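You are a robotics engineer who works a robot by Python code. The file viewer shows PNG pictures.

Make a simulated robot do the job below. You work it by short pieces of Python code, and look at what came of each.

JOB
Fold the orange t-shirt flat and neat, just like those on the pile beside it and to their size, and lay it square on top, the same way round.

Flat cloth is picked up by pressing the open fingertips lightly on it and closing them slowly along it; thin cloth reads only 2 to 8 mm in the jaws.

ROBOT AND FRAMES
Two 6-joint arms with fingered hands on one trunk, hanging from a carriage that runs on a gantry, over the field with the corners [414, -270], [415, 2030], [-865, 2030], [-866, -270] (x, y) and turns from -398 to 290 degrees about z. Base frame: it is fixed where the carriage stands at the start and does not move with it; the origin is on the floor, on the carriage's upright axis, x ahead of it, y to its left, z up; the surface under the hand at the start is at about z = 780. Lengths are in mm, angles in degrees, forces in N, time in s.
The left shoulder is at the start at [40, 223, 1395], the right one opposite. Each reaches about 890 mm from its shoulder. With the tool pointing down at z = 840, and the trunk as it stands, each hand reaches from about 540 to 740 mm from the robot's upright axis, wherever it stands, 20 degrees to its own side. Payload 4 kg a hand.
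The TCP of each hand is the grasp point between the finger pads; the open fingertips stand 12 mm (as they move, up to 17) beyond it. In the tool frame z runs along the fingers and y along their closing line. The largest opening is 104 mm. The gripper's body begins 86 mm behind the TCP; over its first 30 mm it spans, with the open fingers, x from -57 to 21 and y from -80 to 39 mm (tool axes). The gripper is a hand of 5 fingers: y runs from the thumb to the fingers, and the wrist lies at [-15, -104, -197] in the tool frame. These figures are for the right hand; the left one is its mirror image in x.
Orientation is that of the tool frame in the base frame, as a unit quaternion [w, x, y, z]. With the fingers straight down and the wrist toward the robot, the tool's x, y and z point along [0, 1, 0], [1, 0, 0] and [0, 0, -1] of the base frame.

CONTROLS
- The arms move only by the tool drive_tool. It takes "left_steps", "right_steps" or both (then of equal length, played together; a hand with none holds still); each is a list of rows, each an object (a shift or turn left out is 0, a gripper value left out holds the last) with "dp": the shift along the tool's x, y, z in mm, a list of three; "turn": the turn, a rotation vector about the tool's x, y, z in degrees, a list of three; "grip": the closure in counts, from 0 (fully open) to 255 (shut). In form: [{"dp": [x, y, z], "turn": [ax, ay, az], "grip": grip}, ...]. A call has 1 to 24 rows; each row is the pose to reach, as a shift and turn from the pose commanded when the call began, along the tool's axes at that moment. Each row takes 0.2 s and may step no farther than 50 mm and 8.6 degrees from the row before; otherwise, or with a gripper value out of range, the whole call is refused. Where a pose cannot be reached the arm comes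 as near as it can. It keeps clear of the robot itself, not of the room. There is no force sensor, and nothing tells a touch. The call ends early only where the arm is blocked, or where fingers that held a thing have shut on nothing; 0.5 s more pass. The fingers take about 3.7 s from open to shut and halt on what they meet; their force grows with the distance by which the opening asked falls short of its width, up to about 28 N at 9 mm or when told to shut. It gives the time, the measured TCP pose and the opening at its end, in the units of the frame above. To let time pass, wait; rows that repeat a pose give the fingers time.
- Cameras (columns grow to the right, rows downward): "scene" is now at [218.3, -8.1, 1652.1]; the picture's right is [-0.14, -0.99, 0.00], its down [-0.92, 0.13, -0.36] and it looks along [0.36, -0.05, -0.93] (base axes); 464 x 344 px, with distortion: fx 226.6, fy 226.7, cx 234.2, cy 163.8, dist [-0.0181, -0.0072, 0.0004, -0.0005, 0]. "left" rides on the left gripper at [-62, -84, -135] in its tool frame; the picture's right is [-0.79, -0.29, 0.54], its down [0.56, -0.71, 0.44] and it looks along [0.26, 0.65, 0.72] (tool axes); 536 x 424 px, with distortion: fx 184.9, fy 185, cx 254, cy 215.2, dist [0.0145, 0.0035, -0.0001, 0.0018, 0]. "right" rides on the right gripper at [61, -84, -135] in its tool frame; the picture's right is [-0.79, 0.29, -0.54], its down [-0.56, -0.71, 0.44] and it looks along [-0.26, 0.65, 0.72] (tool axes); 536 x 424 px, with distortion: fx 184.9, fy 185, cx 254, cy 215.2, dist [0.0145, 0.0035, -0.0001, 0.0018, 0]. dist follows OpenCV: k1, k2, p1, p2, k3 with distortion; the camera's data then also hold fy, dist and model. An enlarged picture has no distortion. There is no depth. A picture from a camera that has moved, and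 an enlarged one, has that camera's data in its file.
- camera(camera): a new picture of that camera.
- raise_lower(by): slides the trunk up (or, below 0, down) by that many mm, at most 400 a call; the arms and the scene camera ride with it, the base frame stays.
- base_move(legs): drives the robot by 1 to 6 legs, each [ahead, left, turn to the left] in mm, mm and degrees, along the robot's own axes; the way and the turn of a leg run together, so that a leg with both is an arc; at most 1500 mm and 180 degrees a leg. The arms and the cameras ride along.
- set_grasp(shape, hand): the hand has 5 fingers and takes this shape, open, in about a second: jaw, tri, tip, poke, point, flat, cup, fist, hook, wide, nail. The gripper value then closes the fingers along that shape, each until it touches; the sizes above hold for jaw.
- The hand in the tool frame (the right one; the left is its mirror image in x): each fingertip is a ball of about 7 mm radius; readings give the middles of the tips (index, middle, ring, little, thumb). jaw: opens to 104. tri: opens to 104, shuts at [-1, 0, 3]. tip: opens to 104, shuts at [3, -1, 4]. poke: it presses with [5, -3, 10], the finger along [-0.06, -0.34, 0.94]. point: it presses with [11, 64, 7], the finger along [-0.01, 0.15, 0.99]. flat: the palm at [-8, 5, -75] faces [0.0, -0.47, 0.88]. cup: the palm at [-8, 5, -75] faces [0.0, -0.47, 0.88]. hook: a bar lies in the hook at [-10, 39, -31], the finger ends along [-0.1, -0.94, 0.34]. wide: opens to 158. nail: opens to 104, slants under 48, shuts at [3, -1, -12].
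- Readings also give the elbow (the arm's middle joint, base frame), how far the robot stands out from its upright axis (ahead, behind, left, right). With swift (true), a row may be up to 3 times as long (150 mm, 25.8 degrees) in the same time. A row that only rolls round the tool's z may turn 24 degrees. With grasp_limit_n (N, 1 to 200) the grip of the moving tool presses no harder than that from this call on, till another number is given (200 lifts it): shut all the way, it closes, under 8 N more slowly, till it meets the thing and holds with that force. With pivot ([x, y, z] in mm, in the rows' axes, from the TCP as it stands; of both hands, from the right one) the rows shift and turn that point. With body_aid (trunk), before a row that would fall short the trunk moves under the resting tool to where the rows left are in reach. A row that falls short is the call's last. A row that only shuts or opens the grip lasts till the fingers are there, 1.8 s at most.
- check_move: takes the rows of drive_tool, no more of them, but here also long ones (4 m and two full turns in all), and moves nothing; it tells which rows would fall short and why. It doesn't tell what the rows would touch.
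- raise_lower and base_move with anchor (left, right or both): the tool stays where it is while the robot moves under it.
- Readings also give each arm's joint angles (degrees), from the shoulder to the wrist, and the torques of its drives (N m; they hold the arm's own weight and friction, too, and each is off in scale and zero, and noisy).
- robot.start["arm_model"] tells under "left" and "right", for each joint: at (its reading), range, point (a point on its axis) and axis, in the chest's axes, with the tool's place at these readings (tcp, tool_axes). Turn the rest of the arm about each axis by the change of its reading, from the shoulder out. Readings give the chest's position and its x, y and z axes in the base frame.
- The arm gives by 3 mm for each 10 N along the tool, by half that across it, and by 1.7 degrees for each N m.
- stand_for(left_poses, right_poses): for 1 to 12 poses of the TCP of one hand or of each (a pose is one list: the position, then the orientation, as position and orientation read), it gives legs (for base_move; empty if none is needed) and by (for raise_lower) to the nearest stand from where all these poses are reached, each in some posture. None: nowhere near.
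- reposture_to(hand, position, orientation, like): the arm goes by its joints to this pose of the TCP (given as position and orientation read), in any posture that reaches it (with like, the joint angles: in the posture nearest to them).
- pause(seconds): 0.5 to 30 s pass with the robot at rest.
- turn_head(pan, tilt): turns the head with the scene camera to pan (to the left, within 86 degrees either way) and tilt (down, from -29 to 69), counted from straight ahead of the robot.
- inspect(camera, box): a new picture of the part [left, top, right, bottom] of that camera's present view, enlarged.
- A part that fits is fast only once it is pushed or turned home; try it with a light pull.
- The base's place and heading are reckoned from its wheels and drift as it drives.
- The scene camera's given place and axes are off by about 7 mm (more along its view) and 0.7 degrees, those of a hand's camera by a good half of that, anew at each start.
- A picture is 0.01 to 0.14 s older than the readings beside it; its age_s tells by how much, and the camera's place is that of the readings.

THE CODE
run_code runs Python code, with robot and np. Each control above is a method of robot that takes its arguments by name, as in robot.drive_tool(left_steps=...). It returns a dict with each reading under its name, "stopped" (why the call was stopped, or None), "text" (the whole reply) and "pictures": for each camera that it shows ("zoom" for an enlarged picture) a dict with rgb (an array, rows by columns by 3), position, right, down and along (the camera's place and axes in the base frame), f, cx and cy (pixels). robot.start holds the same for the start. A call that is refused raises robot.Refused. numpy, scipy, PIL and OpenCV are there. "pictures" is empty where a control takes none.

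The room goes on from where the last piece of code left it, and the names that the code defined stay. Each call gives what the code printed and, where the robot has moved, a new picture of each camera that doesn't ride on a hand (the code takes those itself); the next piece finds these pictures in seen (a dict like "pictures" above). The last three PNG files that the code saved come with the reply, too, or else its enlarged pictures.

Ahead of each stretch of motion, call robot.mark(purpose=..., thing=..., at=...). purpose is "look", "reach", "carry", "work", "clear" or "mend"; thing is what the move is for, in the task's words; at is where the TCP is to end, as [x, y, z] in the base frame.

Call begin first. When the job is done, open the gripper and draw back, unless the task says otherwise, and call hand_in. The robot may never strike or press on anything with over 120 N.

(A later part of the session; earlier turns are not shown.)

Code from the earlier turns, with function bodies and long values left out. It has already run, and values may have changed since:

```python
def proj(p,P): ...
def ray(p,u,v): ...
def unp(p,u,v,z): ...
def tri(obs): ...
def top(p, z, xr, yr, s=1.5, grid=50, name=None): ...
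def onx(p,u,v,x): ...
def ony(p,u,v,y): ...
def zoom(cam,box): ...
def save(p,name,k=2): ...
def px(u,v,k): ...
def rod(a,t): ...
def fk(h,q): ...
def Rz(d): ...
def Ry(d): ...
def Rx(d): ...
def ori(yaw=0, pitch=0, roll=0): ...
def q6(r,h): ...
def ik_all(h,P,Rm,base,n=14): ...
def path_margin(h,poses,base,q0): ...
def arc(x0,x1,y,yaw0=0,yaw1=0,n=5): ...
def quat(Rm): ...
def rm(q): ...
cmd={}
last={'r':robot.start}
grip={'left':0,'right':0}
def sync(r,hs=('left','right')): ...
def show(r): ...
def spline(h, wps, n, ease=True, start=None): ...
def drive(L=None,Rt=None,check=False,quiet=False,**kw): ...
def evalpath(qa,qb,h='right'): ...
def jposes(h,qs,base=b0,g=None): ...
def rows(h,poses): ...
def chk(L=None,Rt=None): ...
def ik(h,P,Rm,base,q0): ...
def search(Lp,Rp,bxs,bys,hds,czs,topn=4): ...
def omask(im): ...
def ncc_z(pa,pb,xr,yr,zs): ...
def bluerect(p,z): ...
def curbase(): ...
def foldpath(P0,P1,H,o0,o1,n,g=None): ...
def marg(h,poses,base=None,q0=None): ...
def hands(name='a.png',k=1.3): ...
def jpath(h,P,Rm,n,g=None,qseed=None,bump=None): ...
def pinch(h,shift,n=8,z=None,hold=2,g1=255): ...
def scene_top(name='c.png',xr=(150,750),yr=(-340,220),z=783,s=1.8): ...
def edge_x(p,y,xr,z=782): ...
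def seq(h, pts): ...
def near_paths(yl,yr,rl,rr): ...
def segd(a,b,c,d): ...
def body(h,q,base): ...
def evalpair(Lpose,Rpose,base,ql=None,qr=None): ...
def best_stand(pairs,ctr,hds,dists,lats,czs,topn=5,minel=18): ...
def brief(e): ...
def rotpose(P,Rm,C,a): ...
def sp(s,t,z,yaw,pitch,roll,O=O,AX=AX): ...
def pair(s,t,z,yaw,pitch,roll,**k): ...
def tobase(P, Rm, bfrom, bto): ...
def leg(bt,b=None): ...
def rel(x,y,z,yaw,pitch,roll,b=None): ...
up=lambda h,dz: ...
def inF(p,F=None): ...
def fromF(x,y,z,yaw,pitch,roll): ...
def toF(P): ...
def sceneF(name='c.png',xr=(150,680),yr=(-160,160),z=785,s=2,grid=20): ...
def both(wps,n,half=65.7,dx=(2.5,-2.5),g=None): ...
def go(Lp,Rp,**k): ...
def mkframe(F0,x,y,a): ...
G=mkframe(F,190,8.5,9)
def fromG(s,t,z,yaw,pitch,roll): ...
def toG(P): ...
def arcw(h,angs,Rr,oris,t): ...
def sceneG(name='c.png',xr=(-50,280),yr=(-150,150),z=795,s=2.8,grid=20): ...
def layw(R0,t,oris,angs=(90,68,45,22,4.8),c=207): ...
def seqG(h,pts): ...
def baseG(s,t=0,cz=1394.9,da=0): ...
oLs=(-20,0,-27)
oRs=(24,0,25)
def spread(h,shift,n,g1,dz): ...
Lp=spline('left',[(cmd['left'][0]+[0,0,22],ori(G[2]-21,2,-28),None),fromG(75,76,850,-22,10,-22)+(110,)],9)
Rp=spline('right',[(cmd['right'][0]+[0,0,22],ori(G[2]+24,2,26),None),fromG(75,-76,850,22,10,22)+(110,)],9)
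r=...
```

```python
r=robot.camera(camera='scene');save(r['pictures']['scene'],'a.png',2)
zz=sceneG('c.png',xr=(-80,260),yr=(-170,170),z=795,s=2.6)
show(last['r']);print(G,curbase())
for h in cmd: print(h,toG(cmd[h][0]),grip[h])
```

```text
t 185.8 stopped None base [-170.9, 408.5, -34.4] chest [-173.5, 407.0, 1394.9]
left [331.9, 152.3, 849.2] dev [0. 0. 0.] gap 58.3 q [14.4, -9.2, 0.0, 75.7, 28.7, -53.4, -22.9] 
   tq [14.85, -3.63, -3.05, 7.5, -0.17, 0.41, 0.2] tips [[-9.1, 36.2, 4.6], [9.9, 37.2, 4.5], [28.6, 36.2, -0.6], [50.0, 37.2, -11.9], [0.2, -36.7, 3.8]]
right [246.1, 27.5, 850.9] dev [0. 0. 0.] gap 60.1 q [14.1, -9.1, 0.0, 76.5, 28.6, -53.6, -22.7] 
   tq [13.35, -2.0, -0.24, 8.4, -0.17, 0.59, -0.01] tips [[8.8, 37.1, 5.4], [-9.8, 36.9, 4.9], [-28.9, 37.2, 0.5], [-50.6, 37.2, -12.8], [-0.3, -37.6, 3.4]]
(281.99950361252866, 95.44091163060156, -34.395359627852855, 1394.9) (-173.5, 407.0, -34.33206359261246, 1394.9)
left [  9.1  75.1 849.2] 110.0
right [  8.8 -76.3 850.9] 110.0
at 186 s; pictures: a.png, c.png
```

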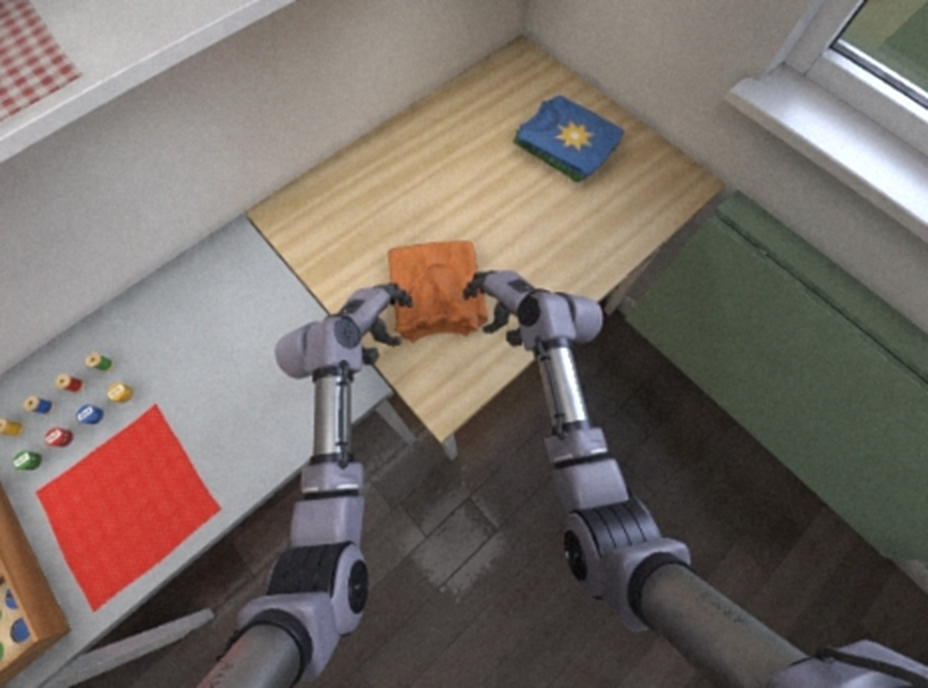

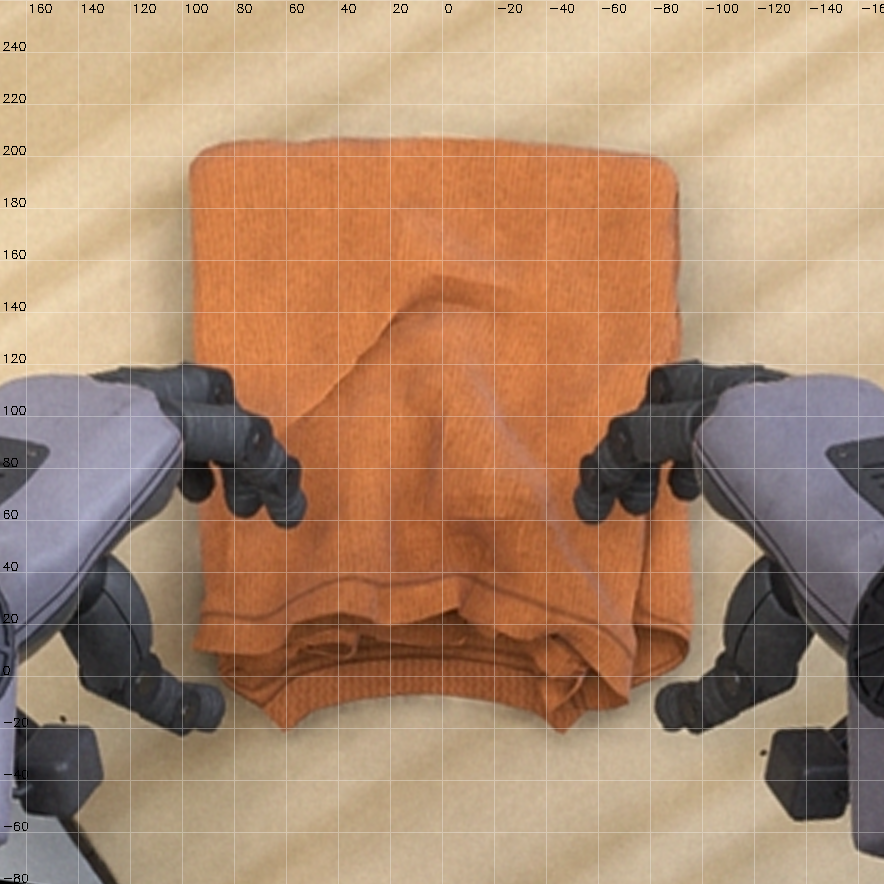

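```python
T110=np.array([[8.8,37.1,5.4],[-9.8,36.9,4.9],[-28.9,37.2,0.5],[-50.6,37.2,-12.8],[-0.3,-37.6,3.4]])
T255=np.array([[6,7,4],[-10,7,4],[-26,8,0],[-45,9,-12],[0,-8,3]],float)
def tipsT(h,g):
    T=T110+(T255-T110)*(g-110)/145
    return T*([-1,1,1] if h=='left' else [1,1,1])
def tipsW(h,P,Rm,g): return np.array(P)+tipsT(h,g)@Rm.T
def pinchpose(h,fs,ft,g,yaw,pitch,roll,zth):
    # middle finger tip over (fs,ft) in G, thumb centre at height zth
    _,Rm=fromG(0,0,0,yaw,pitch,roll);T=tipsT(h,g)@Rm.T
    F=fromG(fs,ft,0,0,0,0)[0];P=F-T[1];P[2]=zth-T[4][2];return P,Rm
for h,sg,ft in(('left',1,69),('right',-1,-64)):
    for g,p,gq in((115,10,115),(150,12,150),(185,16,185),(215,20,215),(255,21,225)):
        P,Rm=pinchpose(h,52,ft,gq,-sg*20,p,-sg*18,787)
        print(h,g,toG(P).round(1),[toG(t).round(0).tolist() for t in tipsW(h,P,Rm,gq)[[0,1,2,4]]],marg(h,[(P,Rm)]))
for g,p in((115,10),(225,21)):
    print(brief(evalpair(pinchpose('left',52,69,g,-20,p,-18,787),pinchpose('right',52,-64,g,20,p,18,787),curbase())))
```

```text
left 115 [ 14.7  72.2 796.3] [[46.0, 52.0, 800.0], [52.0, 69.0, 795.0], [58.0, 87.0, 793.0], [-20.0, 82.0, 787.0]] [1.4]
left 150 [ 21.4  69.7 795.9] [[46.0, 53.0, 799.0], [52.0, 69.0, 794.0], [58.0, 87.0, 793.0], [-6.0, 77.0, 787.0]] [1.4]
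left 185 [ 28.1  67.1 795.8] [[47.0, 53.0, 799.0], [52.0, 69.0, 794.0], [58.0, 86.0, 793.0], [8.0, 72.0, 787.0]] [1.6]
left 215 [ 33.8  65.2 795.1] [[47.0, 54.0, 798.0], [52.0, 69.0, 793.0], [57.0, 85.0, 792.0], [20.0, 68.0, 787.0]] [2.]
left 255 [ 35.7  64.6 794.6] [[47.0, 54.0, 797.0], [52.0, 69.0, 792.0], [57.0, 85.0, 791.0], [24.0, 66.0, 787.0]] [2.2]
right 115 [ 14.7 -67.2 796.3] [[46.0, -47.0, 800.0], [52.0, -64.0, 795.0], [58.0, -82.0, 793.0], [-20.0, -77.0, 787.0]] [0.9]
right 150 [ 21.4 -64.7 795.9] [[46.0, -48.0, 799.0], [52.0, -64.0, 794.0], [58.0, -82.0, 793.0], [-6.0, -72.0, 787.0]] [0.9]
right 185 [ 28.1 -62.1 795.8] [[47.0, -48.0, 799.0], [52.0, -64.0, 794.0], [58.0, -81.0, 793.0], [8.0, -67.0, 787.0]] [1.2]
right 215 [ 33.8 -60.2 795.1] [[47.0, -49.0, 798.0], [52.0, -64.0, 793.0], [57.0, -80.0, 792.0], [20.0, -63.0, 787.0]] [1.6]
right 255 [ 35.7 -59.6 794.6] [[47.0, -49.0, 797.0], [52.0, -64.0, 792.0], [57.0, -80.0, 791.0], [24.0, -61.0, 787.0]] [1.7]
{'ml': 1.4, 'mr': 0.9, 'ql': array([ 17., -10.,  63.,  27., -41., -27.]), 'qr': array([ 17., -11.,  63.,  27., -41., -27.]), 'gap': 92, 'wall': 416, 'shelf': 342}
{'ml': 2.2, 'mr': 1.7, 'ql': array([ 17.,  -9.,  59.,  42., -29., -40.]), 'qr': array([ 17., -10.,  59.,  41., -29., -40.]), 'gap': 81, 'wall': 408, 'shelf': 359}
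at 186 s; pictures: none, as the robot has not moved
```

```python
import time
t0=time.time()
PC=(455.,-465.,11.,1394.9)   # pile frame: u along the axis, v to the left
def fromP(u,v,z,yaw,pitch,roll): return rel(u,v,z,yaw,pitch,roll,PC)
def toP(P): return Rz(-PC[2])@(np.array(P)-[PC[0],PC[1],0])
def silld(h,q,base):
    d=1e9
    for c in body(h,q,base):
        for s_ in np.linspace(0,1,9):
            v=c[0]+(c[1]-c[0])*s_;d=min(d,np.linalg.norm([max(0,v[0]-225),max(0,v[1]+603),max(0,980-v[2],v[2]-1015)])-c[2])
    return d
def ev2(Lq,Rq,b,ql=None,qr=None):
    e=evalpair(Lq,Rq,b,ql,qr)
    e['sill']=round(float(silld('right',e['qr'],b))) if e['ok'] else 0
    return e
for b in[(-190,-268,-20,1250),(-190,-268,-20,1330),(-150,-268,-20,1300),(-150,-268,-15,1300)]:
  print(b)
  for u,z in((-105,985),(-30,920),(35,832),(105,832)):
    e=ev2(fromP(u,62,z,-45,10,-20),fromP(u,-62,z,5,10,5),b);print('  ',u,z,brief(e))
print(time.time()-t0)
print(robot.start['arm_model']['right'])
```

```text
(-190, -268, -20, 1250)
   -105 985 {'ml': np.float64(-84.76624173053737), 'mr': np.float64(-0.0033809626956566065), 'ql': array([ 23., -23., 112.,  -6., -91.,  -7.]), 'qr': array([ 35., -17.,  97.,  11., -93., -24.]), 'gap': 0, 'wall': 0, 'shelf': 0, 'sill': 0}
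   -30 920 {'ml': -4.1, 'mr': 2.6, 'ql': array([ 26., -17.,  96.,   8., -78.,  -3.]), 'qr': array([ 41., -17.,  72.,  12., -74., -26.]), 'gap': 69, 'wall': 11, 'shelf': 229, 'sill': 64}
   35 832 {'ml': 7.2, 'mr': 7.5, 'ql': array([ 31.,  -8.,  73.,  18., -60.,  -7.]), 'qr': array([ 60., -16.,  21.,  21., -41., -34.]), 'gap': 69, 'wall': 24, 'shelf': 253, 'sill': 57}
   105 832 {'ml': np.float64(-0.006183751603286822), 'mr': np.float64(-72.75165561617948), 'ql': array([ 44.,  -3.,  51.,  27., -53., -12.]), 'qr': array([ 63., -16.,  17.,  12., -37., -24.]), 'gap': 0, 'wall': 0, 'shelf': 0, 'sill': 0}
(-190, -268, -20, 1330)
   -105 985 {'ml': np.float64(-54.87341192303815), 'mr': np.float64(-0.025586042289637633), 'ql': array([ 15., -23., 106.,  -2., -79.,  -9.]), 'qr': array([ 29., -16.,  92.,  13., -82., -28.]), 'gap': 0, 'wall': 0, 'shelf': 0, 'sill': 0}
   -30 920 {'ml': -3.6, 'mr': 3.1, 'ql': array([ 22., -15.,  88.,  11., -66.,  -6.]), 'qr': array([ 38., -16.,  63.,  14., -62., -31.]), 'gap': 69, 'wall': 11, 'shelf': 224, 'sill': 69}
   35 832 {'ml': np.float64(-0.0008140772354005449), 'mr': np.float64(-41.243071557489515), 'ql': array([ 32.,  -7.,  58.,  24., -47., -13.]), 'qr': array([ 58., -14.,  11.,  23., -30., -37.]), 'gap': 0, 'wall': 0, 'shelf': 0, 'sill': 0}
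   105 832 {'ml': np.float64(-5.539644889003618), 'mr': np.float64(-106.30369766822704), 'ql': array([ 59.,  -2.,  10.,  45., -31., -35.]), 'qr': array([ 60., -15.,  10.,  13., -27., -25.]), 'gap': 0, 'wall': 0, 'shelf': 0, 'sill': 0}
(-150, -268, -20, 1300)
   -105 985 {'ml': np.float64(-132.40045321373265), 'mr': np.float64(-0.0004642294193230548), 'ql': array([ 13., -23., 116., -10., -86., -15.]), 'qr': array([ 25., -17., 103.,  12., -91., -27.]), 'gap': 0, 'wall': 0, 'shelf': 0, 'sill': 0}
   -30 920 {'ml': -9.0, 'mr': -1.2, 'ql': array([ 17., -21.,  99.,   6., -73.,  -7.]), 'qr': array([ 32., -17.,  79.,  12., -73., -29.]), 'gap': 69, 'wall': 11, 'shelf': 225, 'sill': 69}
   35 832 {'ml': 1.9, 'mr': 6.7, 'ql': array([ 23., -10.,  75.,  17., -56.,  -9.]), 'qr': array([ 45., -15.,  40.,  19., -46., -35.]), 'gap': 69, 'wall': 24, 'shelf': 253, 'sill': 57}
   105 832 {'ml': np.float64(-0.0015705537035505422), 'mr': np.float64(-53.341763607928286), 'ql': array([ 36.,  -5.,  56.,  26., -50., -13.]), 'qr': array([ 61., -16.,  11.,  18., -31., -31.]), 'gap': 0, 'wall': 0, 'shelf': 0, 'sill': 0}
(-150, -268, -15, 1300)
   -105 985 {'ml': np.float64(-191.93996661668325), 'mr': np.float64(-0.0008448099717722638), 'ql': array([ 14., -23., 114., -13., -87., -19.]), 'qr': array([ 23., -10., 109.,  16., -91., -22.]), 'gap': 0, 'wall': 0, 'shelf': 0, 'sill': 0}
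   -30 920 {'ml': np.float64(-29.359161810908805), 'mr': np.float64(-0.00022608855069092783), 'ql': array([ 19., -23.,  94.,   4., -72., -11.]), 'qr': array([ 29., -12.,  86.,  15., -74., -26.]), 'gap': 0, 'wall': 0, 'shelf': 0, 'sill': 0}
   35 832 {'ml': -1.2, 'mr': 8.4, 'ql': array([ 27., -15.,  69.,  16., -55., -13.]), 'qr': array([ 40., -11.,  51.,  19., -51., -31.]), 'gap': 69, 'wall': 24, 'shelf': 256, 'sill': 52}
   105 832 {'ml': np.float64(-0.008820980837070039), 'mr': np.float64(-31.725788553947382), 'ql': array([ 41.,  -9.,  47.,  25., -47., -17.]), 'qr': array([ 61., -12.,  11.,  23., -31., -34.]), 'gap': 0, 'wall': 0, 'shelf': 0, 'sill': 0}
0.16405510902404785
{'at': [5.76, 52.4, 0.0, 124.65, -136.94, 82.62, -152.84], 'range': [[-66.0, 170.0], [-23.0, 147.0], [0.0, 0.0], [2.0, 144.0], [-164.0, 164.0], [-115.0, 115.0], [-172.0, 172.0]], 'point': [[40.0, -152.3, 0.0], [40.0, -223.0, 0.0], [46.3, -304.8, -62.7], [91.2, -495.6, -205.9], [187.3, -470.8, -177.0], [329.2, -320.5, -104.3], [362.2, -320.6, -148.2]], 'axis': [[0.0, -1.0, 0.0], [-0.995, 0.0, -0.1003], [0.0, 0.0, 0.0], [-0.0795, -0.6101, 0.7883], [0.7837, 0.4505, 0.4277], [-0.3625, 0.8908, -0.274], [0.6009, -0.0013, -0.7993]], 'slides': [False, False, False, False, False, False, False], 'tcp': [433.5, -305.7, -301.6], 'tool_axes': [[0.0026, 1.0, 0.0004], [1.0, -0.0026, -0.0011], [-0.0011, 0.0004, -1.0]], '_ax': [array([ 0., -1.,  0.]), array([-1. ,  0. , -0.1]), array([0., 0., 0.]), array([-0.1, -0.6,  0.8]), array([0.8, 0.5, 0.4]), array([-0.4,  0.9, -0.3]), array([ 0.6, -0. , -0.8])], '_pt': array([[  40. , -152.3,    0. ],
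       [  40. , -223. ,    0. ],
       [  46.3, -304.8,  -62.7],
       [  91.2, -495.6, -205.9],
       [ 187.3, -470.8, -177. ],
       [ 329.2, -320.5, -104.3],
       [ 362.2, -320.6, -148.2]])}
at 186 s; pictures: none, as the robot has not moved
```

```python
from scipy.optimize import minimize
def evfull(Lq,Rq,b):
    ql,el,ml,_=ik('left',*Lq,b,qLs);qr,er,mr,_=ik('right',*Rq,b,qRs)
    bl=body('left',ql,b);br=body('right',qr,b)
    gap=min(segd(a[0],a[1],c[0],c[1])-a[2]-c[2] for a in bl[2:] for c in br[2:])
    wall=min(min(c[0][1],c[1][1])-c[2]+660 for c in br)
    return dict(el=el,er=er,ml=ml,mr=mr,gap=gap,wall=wall,sill=silld('right',qr,b),ql=ql,qr=qr)
qLs=np.array([26.,-8,75,15,-60,-7]);qRs=np.array([40.,-10,60,15,-60,-28])
KF=[(-108,990),(-30,925),(38,832),(98,834)]
def mk(x):
    b=(x[0]*10,-268,x[1],x[2]*10);out=[]
    for i,(u,z) in enumerate(KF):
        a=x[3+6*i:9+6*i];out.append((fromP(u,62,z,*a[:3]),fromP(u,-62,z,*a[3:])))
    return b,out
ideal=[(-22,0,-15,22,0,15),(-22,0,-15,22,0,15),(-22,5,-12,22,5,12),(-22,12,-12,22,12,12)]
def cost(x,pr=False):
    b,ps=mk(x);c=0;h_=lambda v:max(0,v)**2
    for i,(Lq,Rq) in enumerate(ps):
        e=evfull(Lq,Rq,b);a=x[3+6*i:9+6*i]
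        c+=(e['el']**2+e['er']**2)*3+20*h_(3-e['ml'])+20*h_(2.5-e['mr'])+h_(45-e['gap'])+2*h_(28-e['wall'])+h_(35-e['sill'])+2*h_(24-e['ql'][2])+2*h_(24-e['qr'][2])
        c+=0.02*np.sum((a-ideal[i])**2)
        if i: c+=0.03*np.sum((a-x[3+6*(i-1):9+6*(i-1)])**2)
        if pr: print(KF[i],a.round(0),{k:np.round(v,1 if np.ndim(v)==0 else 0).tolist() for k,v in e.items()})
    if pr: print(b,c)
    return c
x0=np.r_[-19,-24,125,(-35,-15,-20,5,-15,0),(-35,0,-20,5,0,0),(-35,12,-20,5,12,0),(-35,22,-20,5,22,0)]
t0=time.time();res=minimize(cost,x0,method='L-BFGS-B',options=dict(maxiter=45,eps=0.05));print(time.time()-t0)
cost(res.x,True);xone=res.x
```

```text
42.50734329223633
(-108, 990) [-40. -17. -39.   6. -16.   2.] {'el': 0.0, 'er': 0.0, 'ml': 4.1, 'mr': 2.2, 'gap': 62.1, 'wall': 28.5, 'sill': 41.0, 'ql': [71.0, -19.0, 58.0, 33.0, -105.0, 19.0], 'qr': [75.0, -7.0, 58.0, 7.0, -113.0, -15.0]}
(-30, 925) [-39.  -5. -24.   6.   1.   1.] {'el': 0.0, 'er': 0.0, 'ml': 3.0, 'mr': 16.4, 'gap': 64.9, 'wall': 28.1, 'sill': 41.6, 'ql': [69.0, -20.0, 49.0, 15.0, -87.0, 8.0], 'qr': [68.0, -7.0, 55.0, 11.0, -88.0, -16.0]}
(38, 832) [-35.  12. -20.   5.  13.  -0.] {'el': 0.0, 'er': 0.0, 'ml': 4.3, 'mr': 15.8, 'gap': 69.8, 'wall': 38.9, 'sill': 45.8, 'ql': [59.0, -19.0, 46.0, 8.0, -58.0, 4.0], 'qr': [66.0, -7.0, 37.0, 13.0, -56.0, -22.0]}
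(98, 834) [-35.  22. -20.  -2.  33.  -6.] {'el': 0.0, 'er': 0.0, 'ml': 7.5, 'mr': 13.3, 'gap': 59.4, 'wall': 69.5, 'sill': 57.1, 'ql': [68.0, -16.0, 25.0, 14.0, -35.0, 0.0], 'qr': [67.0, -10.0, 23.0, 12.0, -22.0, -23.0]}
(np.float64(-275.49837432544604), -268, np.float64(-8.404967439881585), np.float64(1088.8638528867332)) 158.73611378677754
at 186 s; pictures: none, as the robot has not moved
```

```python
sols={}
for cz in(118,125):
    x=xone.copy();x[2]=cz;x[0]=-23;x[1]=-17
    bd=[(None,None),(None,None),(cz,cz)]+[(None,None)]*24
    f=lambda y:cost(np.r_[y[:2],cz,y[2:]])
    t0=time.time();res=minimize(f,np.r_[x[:2],x[3:]],method='L-BFGS-B',options=dict(maxiter=40,eps=0.05));print(time.time()-t0)
    sols[cz]=np.r_[res.x[:2],cz,res.x[2:]];cost(sols[cz],True)
```

```text
48.68414378166199
(-108, 990) [-41. -16. -37.   7. -10.   0.] {'el': 0.0, 'er': 0.0, 'ml': 3.0, 'mr': 4.9, 'gap': 61.4, 'wall': 27.7, 'sill': 59.9, 'ql': [50.0, -20.0, 83.0, 24.0, -111.0, 17.0], 'qr': [55.0, -13.0, 79.0, 3.0, -110.0, -20.0]}
(-30, 925) [-37.  -3. -25.   7.   0.   1.] {'el': 0.0, 'er': 0.0, 'ml': 2.9, 'mr': 10.7, 'gap': 65.9, 'wall': 28.3, 'sill': 55.1, 'ql': [47.0, -20.0, 76.0, 9.0, -89.0, 8.0], 'qr': [55.0, -12.0, 64.0, 8.0, -86.0, -21.0]}
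(38, 832) [-34.  10. -20.   6.  13.   1.] {'el': 0.0, 'er': 0.0, 'ml': 3.7, 'mr': 11.8, 'gap': 69.9, 'wall': 32.6, 'sill': 48.7, 'ql': [42.0, -17.0, 63.0, 5.0, -59.0, 4.0], 'qr': [55.0, -11.0, 42.0, 15.0, -52.0, -28.0]}
(98, 834) [-33.  19. -19.   2.  33.  -3.] {'el': 0.0, 'er': 0.0, 'ml': 9.4, 'mr': 11.8, 'gap': 71.7, 'wall': 50.6, 'sill': 48.5, 'ql': [47.0, -14.0, 50.0, 7.0, -42.0, 4.0], 'qr': [61.0, -11.0, 24.0, 36.0, -21.0, -48.0]}
(np.float64(-227.9893339682836), -268, np.float64(-13.22019019192824), np.float64(1180.0)) 126.24003274129072
81.3033561706543
(-108, 990) [-44. -21. -41.   6. -14.   1.] {'el': 0.0, 'er': 0.0, 'ml': 2.8, 'mr': 6.6, 'gap': 59.3, 'wall': 29.8, 'sill': 70.2, 'ql': [44.0, -19.0, 78.0, 30.0, -108.0, 12.0], 'qr': [47.0, -13.0, 82.0, 1.0, -108.0, -22.0]}
(-30, 925) [-43. -10. -29.   6.   0.   1.] {'el': 0.0, 'er': 0.0, 'ml': 5.1, 'mr': 10.1, 'gap': 62.8, 'wall': 29.3, 'sill': 63.3, 'ql': [45.0, -17.0, 67.0, 19.0, -88.0, 2.0], 'qr': [45.0, -12.0, 70.0, 7.0, -81.0, -23.0]}
(38, 832) [-38.   8. -23.   5.  13.  -0.] {'el': 0.0, 'er': 0.0, 'ml': 4.0, 'mr': 12.3, 'gap': 68.8, 'wall': 37.1, 'sill': 56.3, 'ql': [39.0, -15.0, 57.0, 13.0, -54.0, -3.0], 'qr': [47.0, -11.0, 44.0, 15.0, -46.0, -30.0]}
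(98, 834) [-34.  20. -20.   1.  33.  -8.] {'el': 0.0, 'er': 0.0, 'ml': 6.8, 'mr': 12.2, 'gap': 69.9, 'wall': 63.8, 'sill': 59.8, 'ql': [42.0, -14.0, 47.0, 12.0, -33.0, -2.0], 'qr': [55.0, -11.0, 23.0, 43.0, -14.0, -60.0]}
(np.float64(-204.5302779305962), -268, np.float64(-12.644280116018368), np.float64(1250.0)) 168.00046686187324
at 186 s; pictures: none, as the robot has not moved
```

```python
YW,RL=22,20
def pp(h,g,gq=None):
    sg=1 if h=='left' else -1;gq=g if gq is None else gq
    p=np.interp(gq,[115,150,185,215,225],[10.5,12.5,16.5,20,21])
    P,Rm=pinchpose(h,53,68 if sg>0 else -64,gq,-sg*YW,p,-sg*RL,787);return (P,Rm,g)
Ls={};
for h in('left','right'):
    a=spline(h,[pp(h,115)],6)
    b=[pp(h,g,min(g,225)) for g in np.linspace(125,235,12)]+[pp(h,255,225)]*3
    Ls[h]=(a,b);print(h,marg(h,a+b))
print(chk(Ls['left'][0]+Ls['left'][1],Ls['right'][0]+Ls['right'][1]))
robot.mark(purpose='reach',thing='orange t-shirt',at=[float(v) for v in pp('left',115)[0]])
r=go(Ls['left'][0],Ls['right'][0])
if r: hands('a.png');sceneG('c.png',xr=(-80,260),yr=(-170,170),z=790,s=2.6)
```

```text
left [2.4 2.4 2.5 2.7 2.8 2.8 2.8 2.9 2.9 2.9 3.  3.  3.1 3.2 3.3 3.5 3.6 3.6 3.6 3.6 3.6]
right [2.4 2.4 2.4 2.4 2.4 2.5 2.5 2.5 2.5 2.5 2.6 2.7 2.7 2.9 3.  3.1 3.3 3.3 3.3 3.3 3.3]
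({}, 'every row is in reach\nleft fingertips at the last pose, as now bent (base frame): [[363.0, 96.0, 806.0], [379.0, 105.0, 800.0], [394.0, 117.0, 797.0], [412.0, 134.0, 800.0], [325.0, 153.0, 779.0]]\nright fingertips at the last pose, as now bent (base frame): [[315.0, 23.0, 806.0], [310.0, 5.0, 800.0], [305.0, -13.0, 797.0], [295.0, -36.0, 800.0], [246.0, 38.0, 779.0]]')
2.4 2.4
t 187.5 stopped None base [-171.2, 408.7, -34.4] chest [-173.7, 407.2, 1395.1]
left [336.2, 146.5, 798.4] dev [0.2 0.2 1.9] gap 57.9 q [17.9, -8.7, 0.0, 61.9, 32.4, -43.3, -30.2] 
   tq [13.13, -3.29, -3.38, 5.82, -0.48, 0.23, 0.14] tips [[-9.1, 36.2, 4.6], [10.0, 35.9, 3.7], [28.5, 35.8, -0.9], [51.7, 36.1, -12.1], [-1.5, -36.7, 3.1]]
right [256.5, 29.4, 798.1] dev [ 0.1 -0.6  1.6] gap 58.1 q [17.8, -9.1, 0.0, 61.8, 31.7, -42.6, -29.8] 
   tq [12.24, -2.7, -0.34, 6.38, -0.45, 0.4, -0.1] tips [[9.3, 34.7, 4.1], [-10.0, 35.1, 4.8], [-28.2, 36.1, 0.4], [-50.6, 36.0, -12.5], [1.0, -38.5, 3.3]]
at 187 s; pictures: scene, a.png, c.png
```

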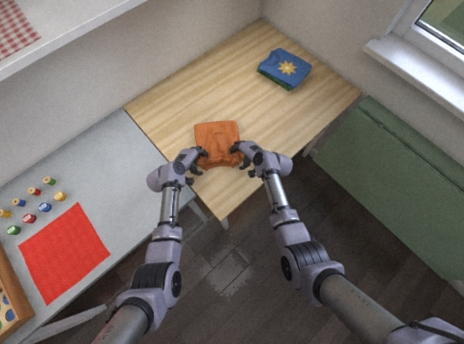

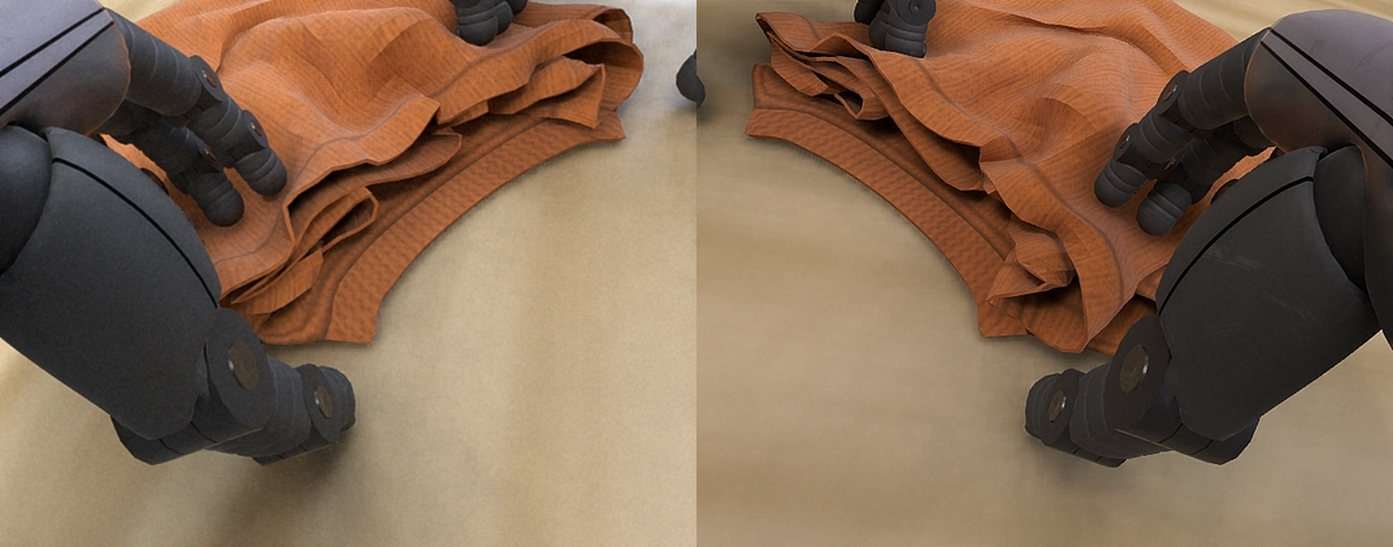

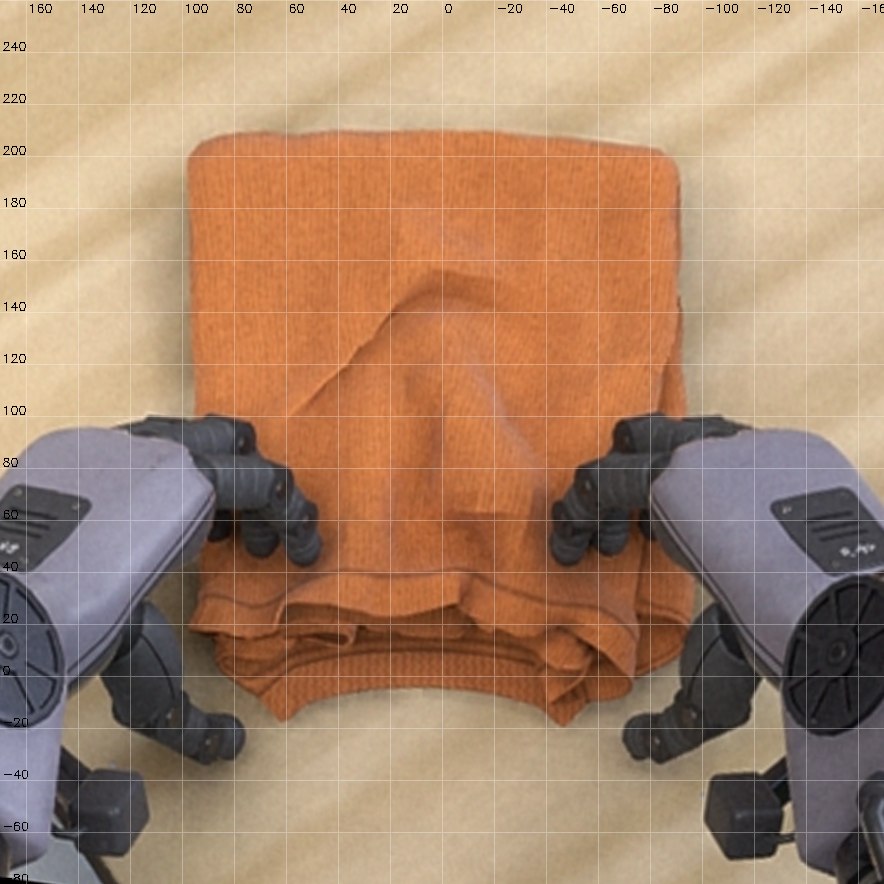

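```python
robot.mark(purpose='reach',thing='orange t-shirt',at=[float(v) for v in Ls['left'][1][-1][0]])
r=go(Ls['left'][1],Ls['right'][1])
if r: hands('a.png');sceneG('c.png',xr=(-80,260),yr=(-170,170),z=795,s=2.6)
```

```text
2.9 2.5
t 191.3 stopped None base [-171.1, 408.7, -34.4] chest [-173.3, 407.1, 1394.9]
left [349.6, 127.6, 797.4] dev [ 1.1 -0.2  2.9] gap 9.2 q [17.9, -8.0, 0.0, 58.4, 46.4, -31.9, -42.5] 
   tq [11.99, -3.1, -2.99, 4.58, -0.36, -0.19, 0.12] tips [[-7.1, 14.5, 4.1], [10.4, 13.4, 3.6], [27.3, 9.8, 0.7], [44.4, 9.3, -12.4], [-0.9, -1.2, -1.2]]
right [279.0, 24.5, 796.6] dev [ 0.8 -0.6  2.1] gap 6.2 q [18.0, -8.4, 0.0, 58.1, 46.0, -31.5, -42.4] 
   tq [11.45, -1.82, -0.3, 6.03, -0.31, 0.13, -0.01] tips [[6.5, 12.3, 3.8], [-9.8, 11.0, 3.9], [-26.5, 6.7, 0.5], [-45.6, 7.3, -12.4], [0.5, -3.3, 0.0]]
at 191 s; pictures: scene, a.png, c.png
```

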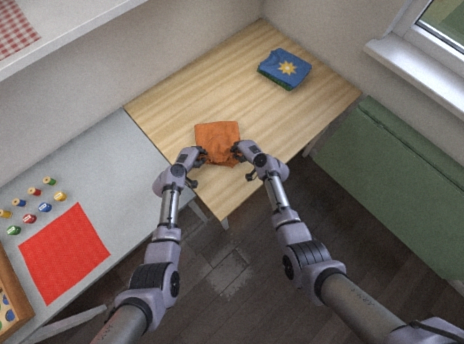

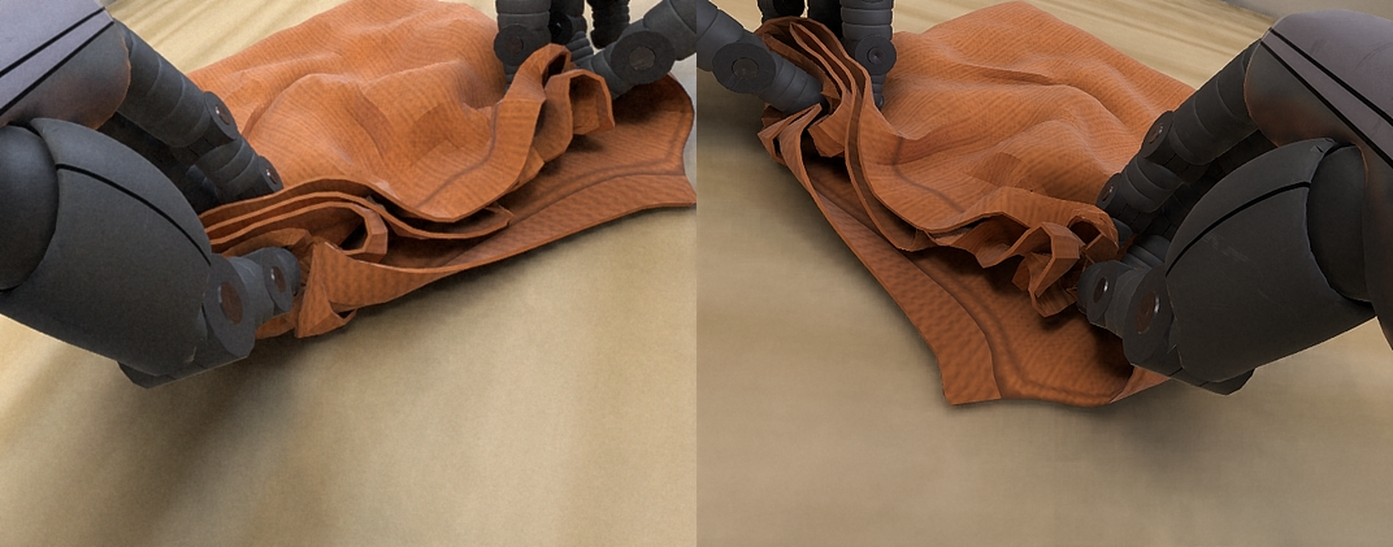

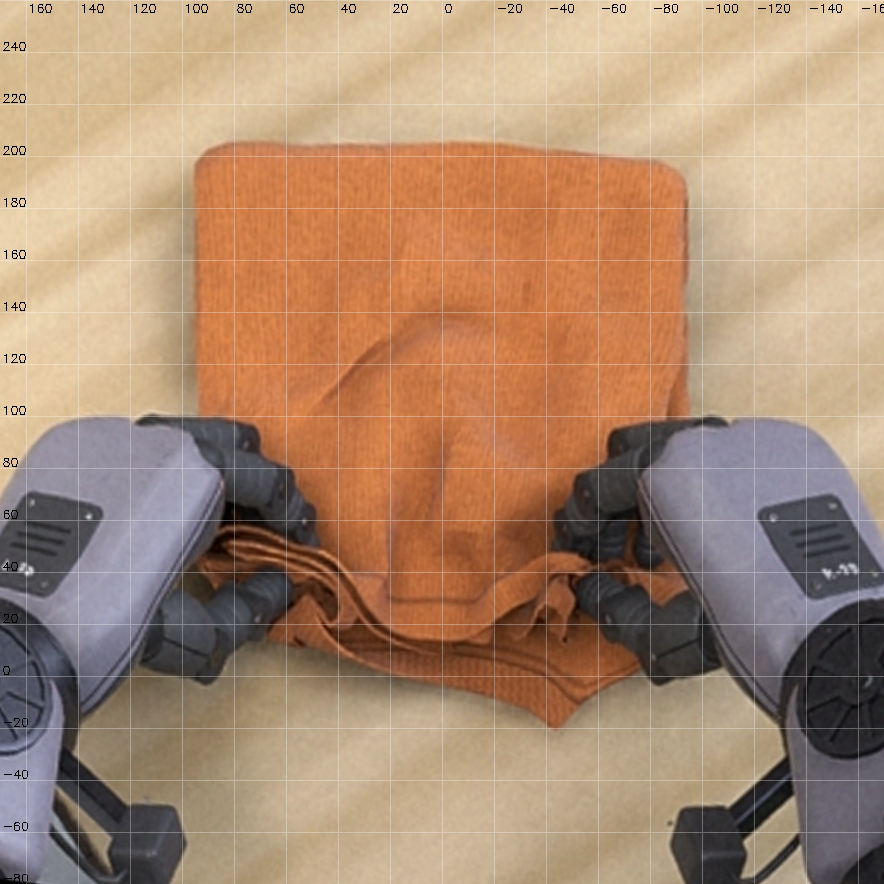

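```python
pl=robot.camera(camera='left')['pictures']['left'];pr=robot.camera(camera='right')['pictures']['right']
def zoomat(cam,pic,P,half=45):
    uv,_=proj(pic,[P]);u,v=uv[0];return zoom(cam,[int(u-half),int(v-half),int(u+half),int(v+half)])
a=zoomat('left',pl,cmd['right'][0],45);b=zoomat('right',pr,cmd['left'][0],45)
save(np.hstack([a['rgb'],b['rgb']]),'a.png',1.6)
a2=zoomat('left',pl,cmd['left'][0],45);b2=zoomat('right',pr,cmd['right'][0],45)
save(np.hstack([a2['rgb'],b2['rgb']]),'b.png',1.6)
sceneG('c.png',xr=(-40,100),yr=(-120,120),z=790,s=5)
for h in cmd:
    r=last['r'];T=np.array(r[h+'_fingertips']);W=np.array(r[h+'_position'])+T@rm(r[h+'_orientation']).T
    print(h,[toG(w).round(1).tolist() for w in W])
```

```text
left [[49.2, 53.3, 801.1], [54.3, 69.1, 795.3], [56.3, 85.9, 790.9], [59.1, 106.6, 796.5], [35.9, 64.7, 798.4]]
right [[47.3, -50.0, 799.6], [51.9, -64.5, 793.6], [53.2, -81.5, 789.5], [57.7, -103.6, 794.5], [34.4, -60.6, 795.6]]
at 191 s; pictures: a.png, b.png, c.png
```

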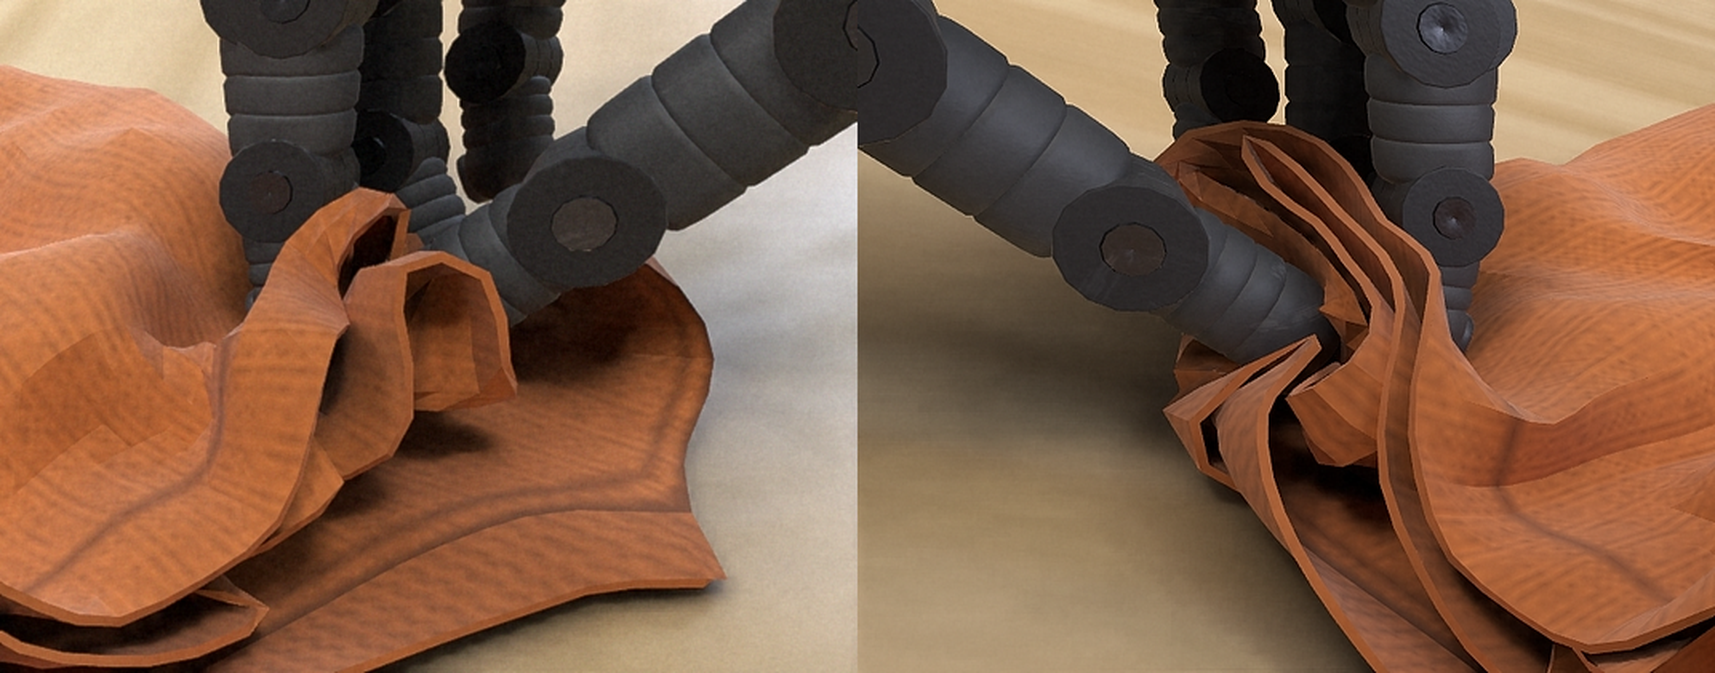

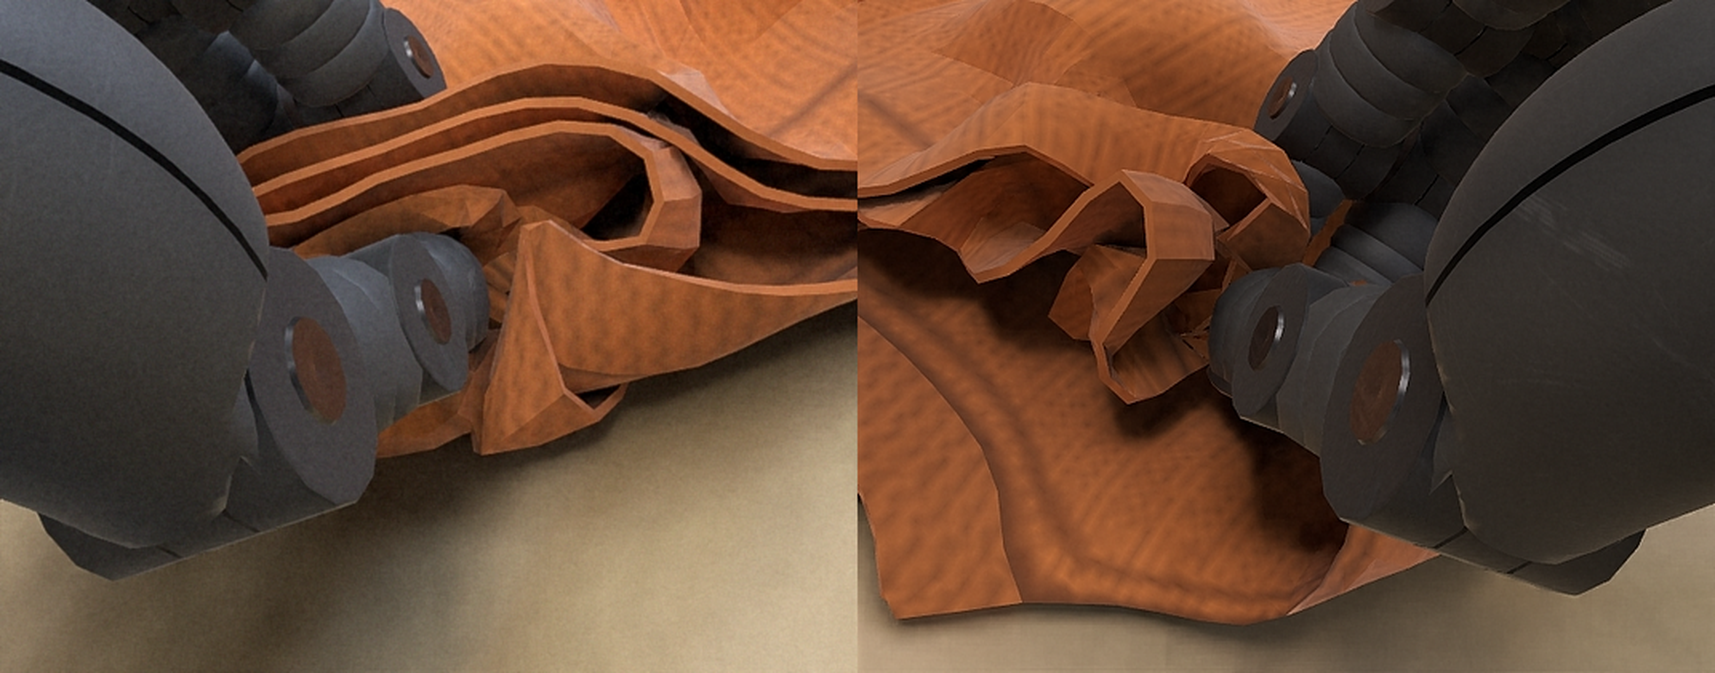

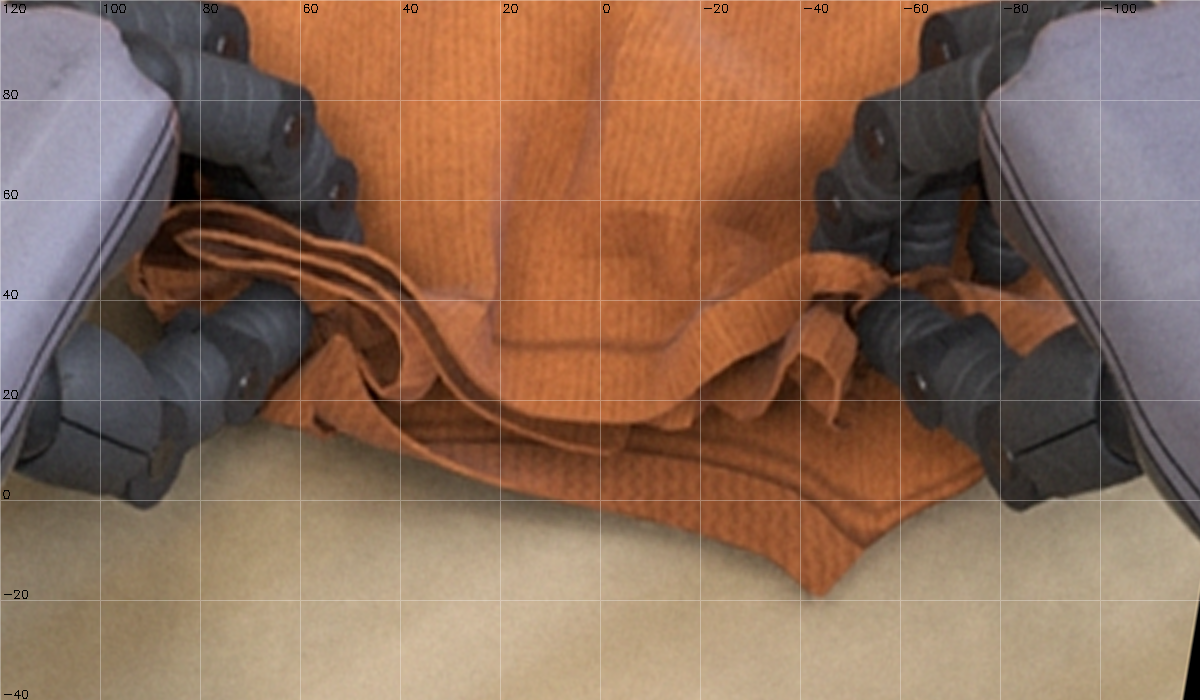

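```python
def rp(g,pitch,zth,fs=54,ft=-61,gq=None):
    P,Rm=pinchpose('right',fs,ft,g if gq is None else gq,22,pitch,20,zth);return (P,Rm,g)
op=[rp(232,20.5,789,53,-64,225),rp(218,19.5,792,53,-64),rp(204,18,795,53,-63.5),rp(190,16.5,797,53.2,-63),rp(176,15,798,53.4,-62.5),rp(162,14,798,53.6,-62),rp(148,13.5,797,53.8,-61.5),rp(134,13,795,54,-61),rp(122,13,791,54,-61),rp(120,13,787.5,54,-61),rp(120,13,786,54,-61)]
print([toG(t).round(0).tolist() for t in tipsW('right',*op[-1])],marg('right',op),chk(None,op)[0])
robot.mark(purpose='mend',thing='orange t-shirt',at=[float(v) for v in op[-1][0]])
r=drive(None,op)
def tipsnow(h):
    r=last['r'];W=np.array(r[h+'_position'])+np.array(r[h+'_fingertips'])@rm(r[h+'_orientation']).T;return W
def look_r():
    pl=robot.camera(camera='left')['pictures']['left'];pr=robot.camera(camera='right')['pictures']['right']
    W=tipsnow('right');print([toG(w).round(1).tolist() for w in W]);c=(W[4]*2+W[1])/3
    a=zoomat('left',pl,c,50);b=zoomat('right',pr,c,55);save(np.hstack([a['rgb'],b['rgb']]),'a.png',1.5)
    sceneG('c.png',xr=(-40,100),yr=(-120,120),z=790,s=5)
look_r()
```

```text
[[48.0, -45.0, 802.0], [54.0, -61.0, 796.0], [61.0, -79.0, 794.0], [67.0, -103.0, 799.0], [-15.0, -74.0, 786.0]] [3.1 2.9 2.5 2.3 2.1 2.  2.  2.  2.1 2.2 2.3] {}
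t 194.1 stopped None base [-171.1, 408.7, -34.4] chest [-173.4, 407.1, 1395.0]
left [349.5, 127.5, 797.3] dev [ 1.  -0.3  2.8] gap 7.7 q [17.9, -8.0, 0.0, 58.3, 46.4, -32.0, -42.6] 
   tq [11.92, -3.34, -2.99, 4.81, -0.41, -0.24, 0.19] tips [[-6.6, 14.1, 3.9], [10.4, 13.4, 3.6], [26.3, 4.7, -0.8], [45.0, 7.4, -11.9], [-0.9, -1.2, -1.2]]
right [260.8, 31.5, 798.4] dev [ 0.7 -0.7  1.7] gap 52.8 q [17.1, -9.3, 0.0, 62.0, 33.7, -40.4, -31.6] 
   tq [12.02, -2.84, -0.26, 6.04, -0.41, 0.19, -0.05] tips [[9.3, 34.2, 3.9], [-10.6, 33.5, 3.6], [-28.2, 35.1, 0.0], [-50.4, 34.6, -12.0], [0.1, -34.6, 2.8]]
[[47.6, -45.0, 805.1], [53.9, -62.7, 798.4], [61.3, -79.0, 796.0], [67.7, -103.2, 799.3], [-13.5, -73.8, 788.7]]
at 194 s; pictures: scene, a.png, c.png
```

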